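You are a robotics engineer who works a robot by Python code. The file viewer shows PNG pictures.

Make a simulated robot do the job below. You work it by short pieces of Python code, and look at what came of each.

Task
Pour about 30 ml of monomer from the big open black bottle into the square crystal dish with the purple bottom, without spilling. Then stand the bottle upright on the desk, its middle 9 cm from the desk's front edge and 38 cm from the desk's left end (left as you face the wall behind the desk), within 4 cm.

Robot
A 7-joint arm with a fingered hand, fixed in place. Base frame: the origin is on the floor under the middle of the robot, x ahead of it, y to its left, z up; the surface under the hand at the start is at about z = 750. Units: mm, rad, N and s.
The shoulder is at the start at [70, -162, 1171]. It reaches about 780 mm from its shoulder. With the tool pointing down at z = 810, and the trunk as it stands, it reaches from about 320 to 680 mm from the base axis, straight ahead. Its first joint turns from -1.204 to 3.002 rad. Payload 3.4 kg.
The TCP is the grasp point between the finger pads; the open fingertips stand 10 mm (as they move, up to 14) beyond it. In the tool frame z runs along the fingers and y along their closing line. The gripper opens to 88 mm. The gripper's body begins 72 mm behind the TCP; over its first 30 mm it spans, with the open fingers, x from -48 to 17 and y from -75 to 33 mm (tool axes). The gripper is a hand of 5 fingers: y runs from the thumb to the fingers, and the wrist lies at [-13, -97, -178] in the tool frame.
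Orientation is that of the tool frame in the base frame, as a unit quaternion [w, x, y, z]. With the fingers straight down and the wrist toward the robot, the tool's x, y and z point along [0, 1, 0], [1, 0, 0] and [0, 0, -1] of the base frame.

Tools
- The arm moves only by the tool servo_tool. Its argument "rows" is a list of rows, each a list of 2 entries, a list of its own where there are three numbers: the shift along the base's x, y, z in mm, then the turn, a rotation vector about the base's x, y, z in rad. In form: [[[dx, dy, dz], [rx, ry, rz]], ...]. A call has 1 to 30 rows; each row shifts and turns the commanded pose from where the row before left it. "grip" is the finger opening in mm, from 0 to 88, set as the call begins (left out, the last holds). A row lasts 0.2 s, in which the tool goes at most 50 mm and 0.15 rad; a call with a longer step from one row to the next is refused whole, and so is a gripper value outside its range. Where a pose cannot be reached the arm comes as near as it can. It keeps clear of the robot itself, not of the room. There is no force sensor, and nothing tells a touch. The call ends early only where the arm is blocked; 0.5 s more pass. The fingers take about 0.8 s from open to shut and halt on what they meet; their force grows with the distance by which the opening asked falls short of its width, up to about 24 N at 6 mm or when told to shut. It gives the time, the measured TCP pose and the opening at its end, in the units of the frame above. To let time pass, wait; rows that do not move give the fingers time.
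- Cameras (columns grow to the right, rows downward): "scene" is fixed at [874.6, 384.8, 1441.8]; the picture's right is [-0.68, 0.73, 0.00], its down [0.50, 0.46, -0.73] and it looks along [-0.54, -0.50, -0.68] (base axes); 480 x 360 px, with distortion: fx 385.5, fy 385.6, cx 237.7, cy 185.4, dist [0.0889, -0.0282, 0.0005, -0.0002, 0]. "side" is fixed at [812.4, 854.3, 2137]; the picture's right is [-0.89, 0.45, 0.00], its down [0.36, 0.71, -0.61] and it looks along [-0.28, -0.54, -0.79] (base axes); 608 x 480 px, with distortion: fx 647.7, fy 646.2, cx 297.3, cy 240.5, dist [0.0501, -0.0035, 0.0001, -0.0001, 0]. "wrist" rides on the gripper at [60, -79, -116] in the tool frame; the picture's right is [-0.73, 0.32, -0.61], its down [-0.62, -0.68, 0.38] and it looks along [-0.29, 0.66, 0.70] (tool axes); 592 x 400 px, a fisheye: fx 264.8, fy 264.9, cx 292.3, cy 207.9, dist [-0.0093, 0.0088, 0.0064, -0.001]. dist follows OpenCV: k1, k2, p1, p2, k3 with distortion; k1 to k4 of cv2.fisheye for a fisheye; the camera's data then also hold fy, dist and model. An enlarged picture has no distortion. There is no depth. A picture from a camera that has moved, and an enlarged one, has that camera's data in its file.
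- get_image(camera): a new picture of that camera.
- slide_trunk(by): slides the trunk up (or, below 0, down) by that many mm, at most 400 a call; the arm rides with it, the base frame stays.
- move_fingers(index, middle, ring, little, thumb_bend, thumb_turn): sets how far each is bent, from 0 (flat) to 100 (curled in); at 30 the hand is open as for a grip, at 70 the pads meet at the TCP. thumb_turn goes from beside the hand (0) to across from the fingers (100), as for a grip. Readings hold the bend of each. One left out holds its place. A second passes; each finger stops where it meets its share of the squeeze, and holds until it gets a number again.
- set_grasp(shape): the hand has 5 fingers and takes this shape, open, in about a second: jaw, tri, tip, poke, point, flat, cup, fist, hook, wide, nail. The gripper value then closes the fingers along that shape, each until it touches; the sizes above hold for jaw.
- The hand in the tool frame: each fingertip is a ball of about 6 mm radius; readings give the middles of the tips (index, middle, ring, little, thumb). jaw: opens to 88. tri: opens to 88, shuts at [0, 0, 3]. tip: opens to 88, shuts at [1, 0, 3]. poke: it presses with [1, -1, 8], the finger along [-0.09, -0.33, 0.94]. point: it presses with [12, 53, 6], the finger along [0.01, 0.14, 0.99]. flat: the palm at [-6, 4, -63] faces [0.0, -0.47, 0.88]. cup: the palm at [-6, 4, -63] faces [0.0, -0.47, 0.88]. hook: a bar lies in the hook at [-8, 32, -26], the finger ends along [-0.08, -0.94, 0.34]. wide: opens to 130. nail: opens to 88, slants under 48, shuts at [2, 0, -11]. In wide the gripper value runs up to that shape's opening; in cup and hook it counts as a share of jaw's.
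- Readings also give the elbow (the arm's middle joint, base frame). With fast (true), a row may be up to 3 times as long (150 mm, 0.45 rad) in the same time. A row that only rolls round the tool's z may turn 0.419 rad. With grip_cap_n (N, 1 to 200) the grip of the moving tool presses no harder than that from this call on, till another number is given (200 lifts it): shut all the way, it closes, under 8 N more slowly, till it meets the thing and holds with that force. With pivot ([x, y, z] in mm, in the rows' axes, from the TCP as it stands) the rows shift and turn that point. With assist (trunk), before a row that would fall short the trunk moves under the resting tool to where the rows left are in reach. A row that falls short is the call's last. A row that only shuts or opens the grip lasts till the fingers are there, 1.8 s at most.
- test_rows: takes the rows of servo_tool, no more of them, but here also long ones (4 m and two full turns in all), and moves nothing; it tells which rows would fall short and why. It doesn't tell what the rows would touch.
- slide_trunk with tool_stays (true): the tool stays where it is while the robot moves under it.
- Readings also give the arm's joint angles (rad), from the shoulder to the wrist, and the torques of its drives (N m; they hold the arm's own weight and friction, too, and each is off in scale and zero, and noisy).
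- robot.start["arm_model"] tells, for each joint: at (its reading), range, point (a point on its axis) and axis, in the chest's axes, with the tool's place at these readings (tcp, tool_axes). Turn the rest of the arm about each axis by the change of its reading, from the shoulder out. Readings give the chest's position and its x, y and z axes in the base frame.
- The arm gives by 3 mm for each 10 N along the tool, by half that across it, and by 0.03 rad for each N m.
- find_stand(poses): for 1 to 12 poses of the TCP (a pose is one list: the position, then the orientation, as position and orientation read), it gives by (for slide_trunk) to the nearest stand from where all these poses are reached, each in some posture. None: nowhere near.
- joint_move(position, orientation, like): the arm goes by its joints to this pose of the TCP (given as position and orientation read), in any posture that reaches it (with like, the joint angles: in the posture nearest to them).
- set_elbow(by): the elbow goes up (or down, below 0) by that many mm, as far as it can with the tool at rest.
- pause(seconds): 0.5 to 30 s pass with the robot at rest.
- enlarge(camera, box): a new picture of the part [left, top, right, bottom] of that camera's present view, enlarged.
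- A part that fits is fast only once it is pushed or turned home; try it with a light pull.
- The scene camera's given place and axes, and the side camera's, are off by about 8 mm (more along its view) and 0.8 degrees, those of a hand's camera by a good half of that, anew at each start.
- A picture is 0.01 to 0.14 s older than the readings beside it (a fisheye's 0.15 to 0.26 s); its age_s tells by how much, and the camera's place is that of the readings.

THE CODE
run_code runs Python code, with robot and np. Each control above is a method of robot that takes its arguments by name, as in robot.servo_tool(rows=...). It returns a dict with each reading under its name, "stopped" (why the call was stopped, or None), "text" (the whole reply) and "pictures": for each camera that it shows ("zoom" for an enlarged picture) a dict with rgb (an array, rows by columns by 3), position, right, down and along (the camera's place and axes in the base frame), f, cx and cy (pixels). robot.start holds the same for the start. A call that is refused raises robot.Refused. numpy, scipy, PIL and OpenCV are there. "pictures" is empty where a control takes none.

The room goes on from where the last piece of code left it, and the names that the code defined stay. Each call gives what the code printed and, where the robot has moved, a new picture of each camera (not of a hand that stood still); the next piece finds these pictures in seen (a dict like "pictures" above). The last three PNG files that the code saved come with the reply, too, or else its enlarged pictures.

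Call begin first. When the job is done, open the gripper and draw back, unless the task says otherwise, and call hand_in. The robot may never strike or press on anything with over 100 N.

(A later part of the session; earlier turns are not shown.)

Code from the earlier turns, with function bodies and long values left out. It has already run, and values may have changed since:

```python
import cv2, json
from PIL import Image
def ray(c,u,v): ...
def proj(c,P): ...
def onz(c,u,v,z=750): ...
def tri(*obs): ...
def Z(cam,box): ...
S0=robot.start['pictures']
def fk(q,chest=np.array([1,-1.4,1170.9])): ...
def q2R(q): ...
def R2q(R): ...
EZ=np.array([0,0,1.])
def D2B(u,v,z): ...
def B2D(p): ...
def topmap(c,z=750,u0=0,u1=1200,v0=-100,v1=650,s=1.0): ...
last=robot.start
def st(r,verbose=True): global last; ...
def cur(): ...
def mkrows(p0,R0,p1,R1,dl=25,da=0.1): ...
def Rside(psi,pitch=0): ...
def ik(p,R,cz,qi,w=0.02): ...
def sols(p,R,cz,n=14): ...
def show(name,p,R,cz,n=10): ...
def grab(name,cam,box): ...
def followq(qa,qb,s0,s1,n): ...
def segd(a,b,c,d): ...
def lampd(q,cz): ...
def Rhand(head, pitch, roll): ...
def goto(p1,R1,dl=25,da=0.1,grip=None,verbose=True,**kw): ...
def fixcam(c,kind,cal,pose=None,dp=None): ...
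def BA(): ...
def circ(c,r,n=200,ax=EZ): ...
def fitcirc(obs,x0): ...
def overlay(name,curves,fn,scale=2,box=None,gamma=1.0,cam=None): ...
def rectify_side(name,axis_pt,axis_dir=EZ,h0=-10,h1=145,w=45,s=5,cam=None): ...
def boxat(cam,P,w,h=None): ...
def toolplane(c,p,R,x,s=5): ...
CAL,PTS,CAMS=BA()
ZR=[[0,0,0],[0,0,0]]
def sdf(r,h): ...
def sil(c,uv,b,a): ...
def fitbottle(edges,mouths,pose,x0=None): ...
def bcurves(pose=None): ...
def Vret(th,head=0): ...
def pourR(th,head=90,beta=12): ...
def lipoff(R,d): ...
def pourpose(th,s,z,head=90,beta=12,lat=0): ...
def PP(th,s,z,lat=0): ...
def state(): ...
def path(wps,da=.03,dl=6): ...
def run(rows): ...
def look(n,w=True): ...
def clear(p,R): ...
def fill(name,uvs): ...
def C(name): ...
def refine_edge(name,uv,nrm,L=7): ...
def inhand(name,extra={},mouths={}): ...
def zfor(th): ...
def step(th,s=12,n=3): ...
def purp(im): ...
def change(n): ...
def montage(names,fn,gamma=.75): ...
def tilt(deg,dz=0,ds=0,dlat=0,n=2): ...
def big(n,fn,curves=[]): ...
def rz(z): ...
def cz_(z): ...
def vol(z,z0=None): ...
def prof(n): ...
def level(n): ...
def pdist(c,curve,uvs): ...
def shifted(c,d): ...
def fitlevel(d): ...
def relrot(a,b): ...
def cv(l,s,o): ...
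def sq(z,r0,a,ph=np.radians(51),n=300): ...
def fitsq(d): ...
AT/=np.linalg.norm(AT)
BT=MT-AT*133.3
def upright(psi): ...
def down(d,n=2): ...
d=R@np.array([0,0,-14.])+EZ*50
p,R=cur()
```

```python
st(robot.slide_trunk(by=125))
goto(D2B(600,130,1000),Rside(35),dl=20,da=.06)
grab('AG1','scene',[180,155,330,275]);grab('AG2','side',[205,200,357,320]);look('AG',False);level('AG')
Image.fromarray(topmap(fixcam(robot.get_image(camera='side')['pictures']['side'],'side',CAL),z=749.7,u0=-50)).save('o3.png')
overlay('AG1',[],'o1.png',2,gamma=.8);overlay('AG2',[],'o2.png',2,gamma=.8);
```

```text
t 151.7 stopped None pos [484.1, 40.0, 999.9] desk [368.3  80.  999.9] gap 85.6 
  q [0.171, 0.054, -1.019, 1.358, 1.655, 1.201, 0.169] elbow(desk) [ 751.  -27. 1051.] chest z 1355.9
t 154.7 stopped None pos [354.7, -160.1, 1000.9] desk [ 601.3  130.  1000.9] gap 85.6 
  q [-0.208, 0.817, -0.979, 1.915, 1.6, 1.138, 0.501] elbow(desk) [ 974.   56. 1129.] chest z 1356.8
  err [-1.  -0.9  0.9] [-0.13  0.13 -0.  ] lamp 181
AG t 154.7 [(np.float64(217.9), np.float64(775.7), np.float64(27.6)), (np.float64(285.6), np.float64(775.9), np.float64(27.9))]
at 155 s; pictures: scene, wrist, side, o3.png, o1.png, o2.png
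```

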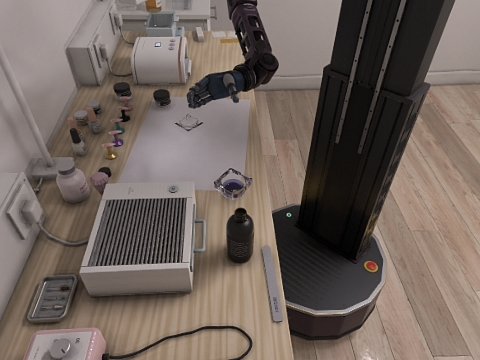

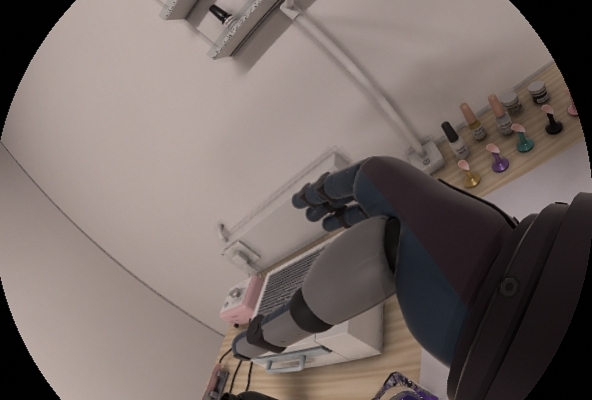

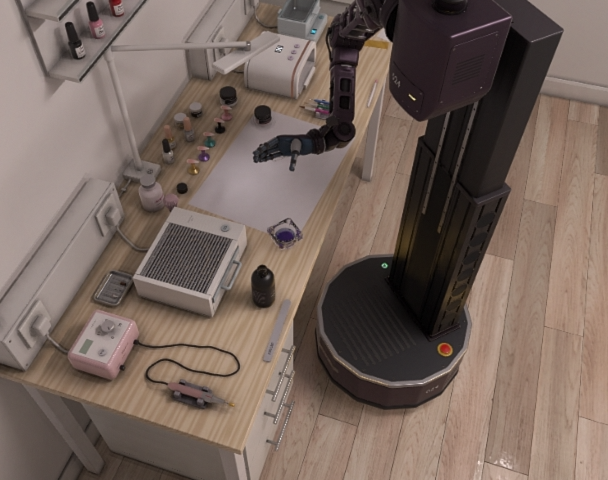

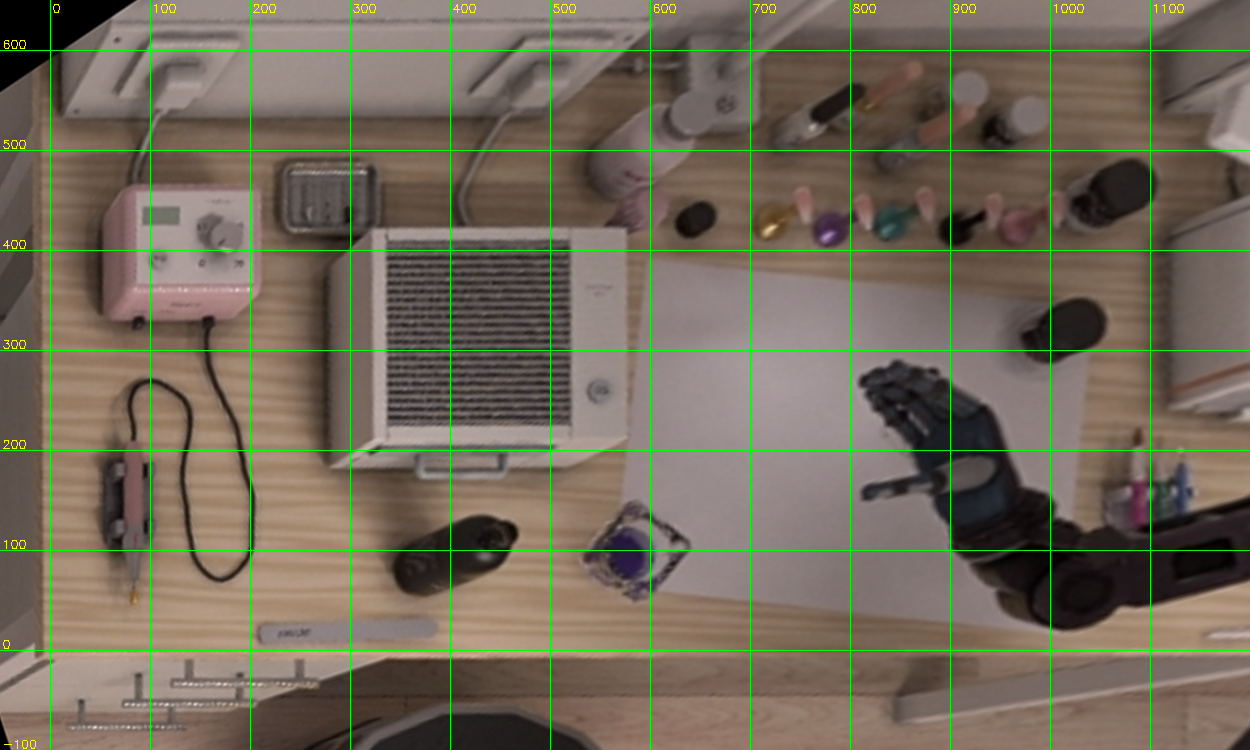

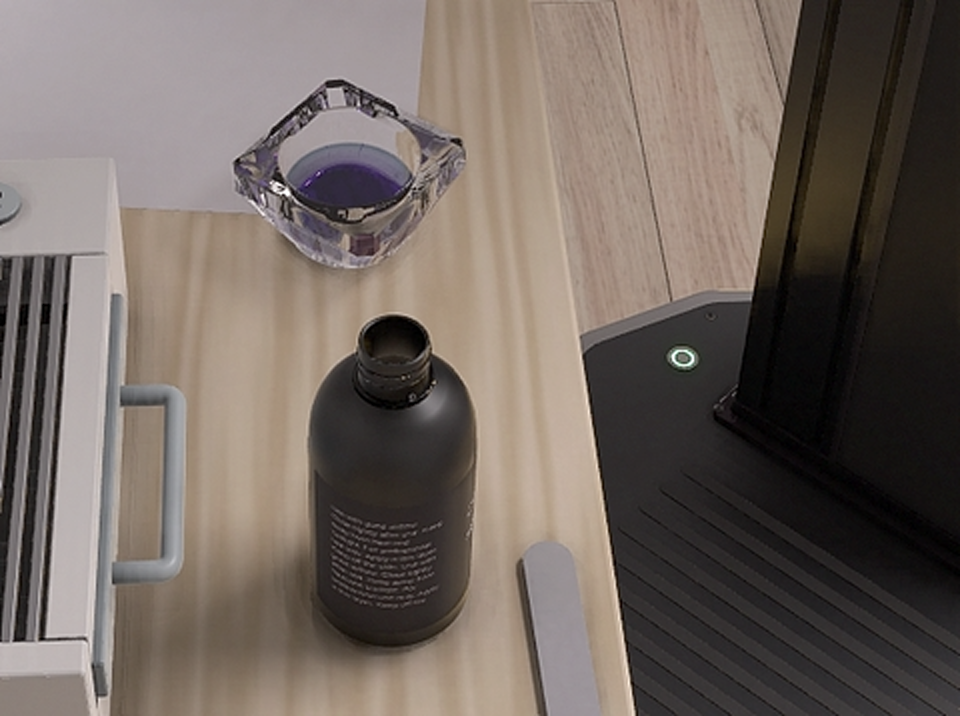

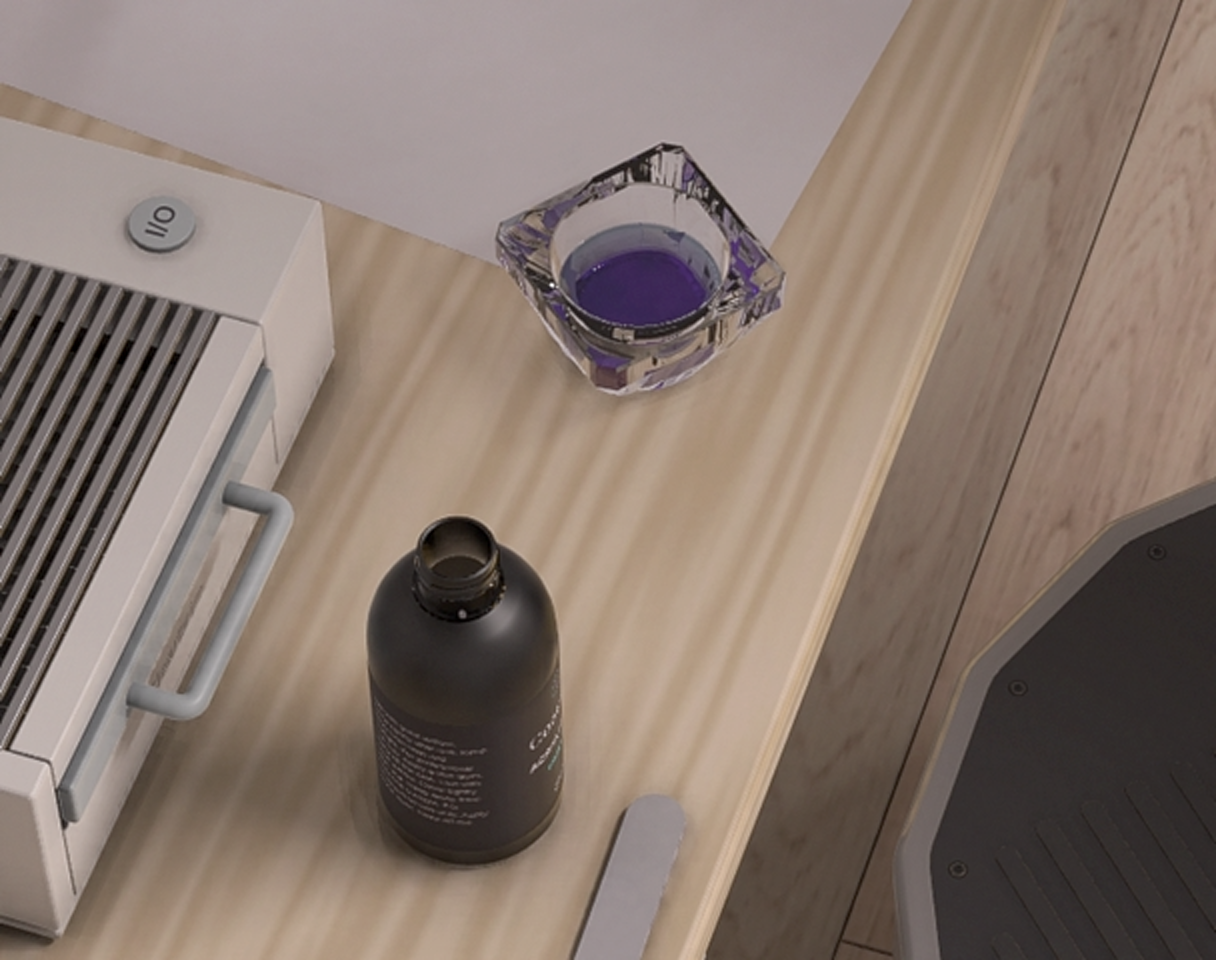

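```python
for n,uv in (('AG1',(197,170)),('AG2',(228.5,273.5))):
    d=B2D(onz(C(n),*uv,883));print(n,'from left end',round(d[0]+10.3,1),'from front edge',round(d[1]+7,1))
ims=[]
for k in ('scene','side'):
    a=S0[k]['rgb'];b=robot.get_image(camera=k)['pictures'][k]['rgb']
    g=lambda m:cv2.GaussianBlur(m.astype(np.float32),(0,0),.8)
    d=np.abs(g(a)/a.mean()-g(b)/b.mean()).max(2);Image.fromarray(cv2.resize((d*400).clip(0,255).astype(np.uint8),None,fx=1.5,fy=1.5)).save(f'd_{k}.png')
```

```text
AG1 from left end 380.2 from front edge 86.3
AG2 from left end 379.9 from front edge 86.7
at 155 s; pictures: d_scene.png, d_side.png
```

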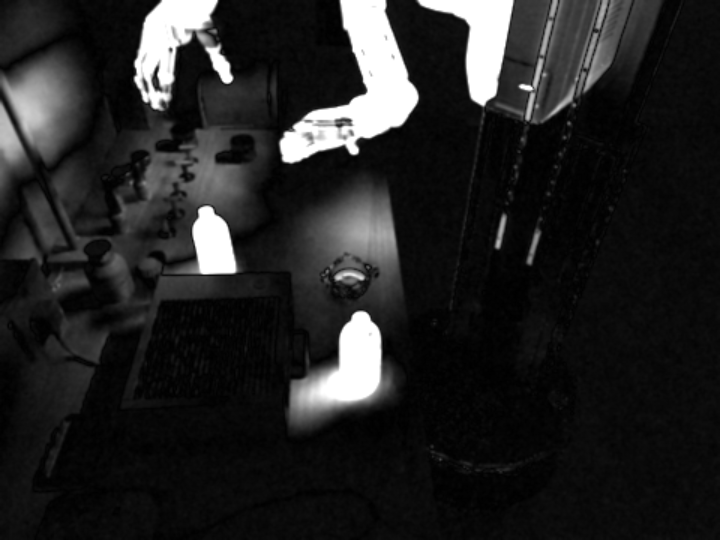

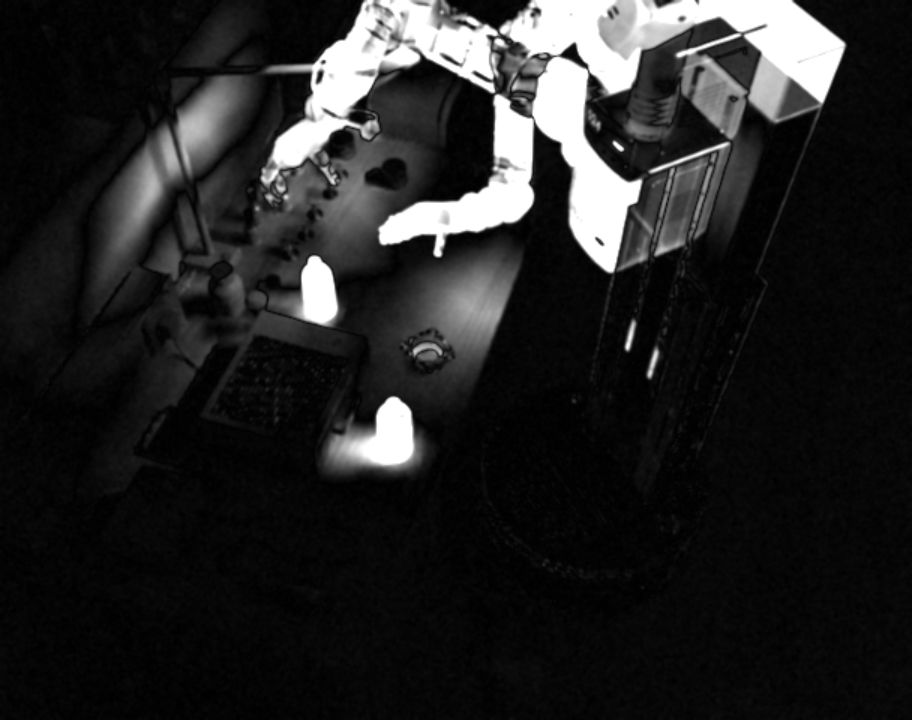

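Request:
hand_in()

```text
Handed in.
```

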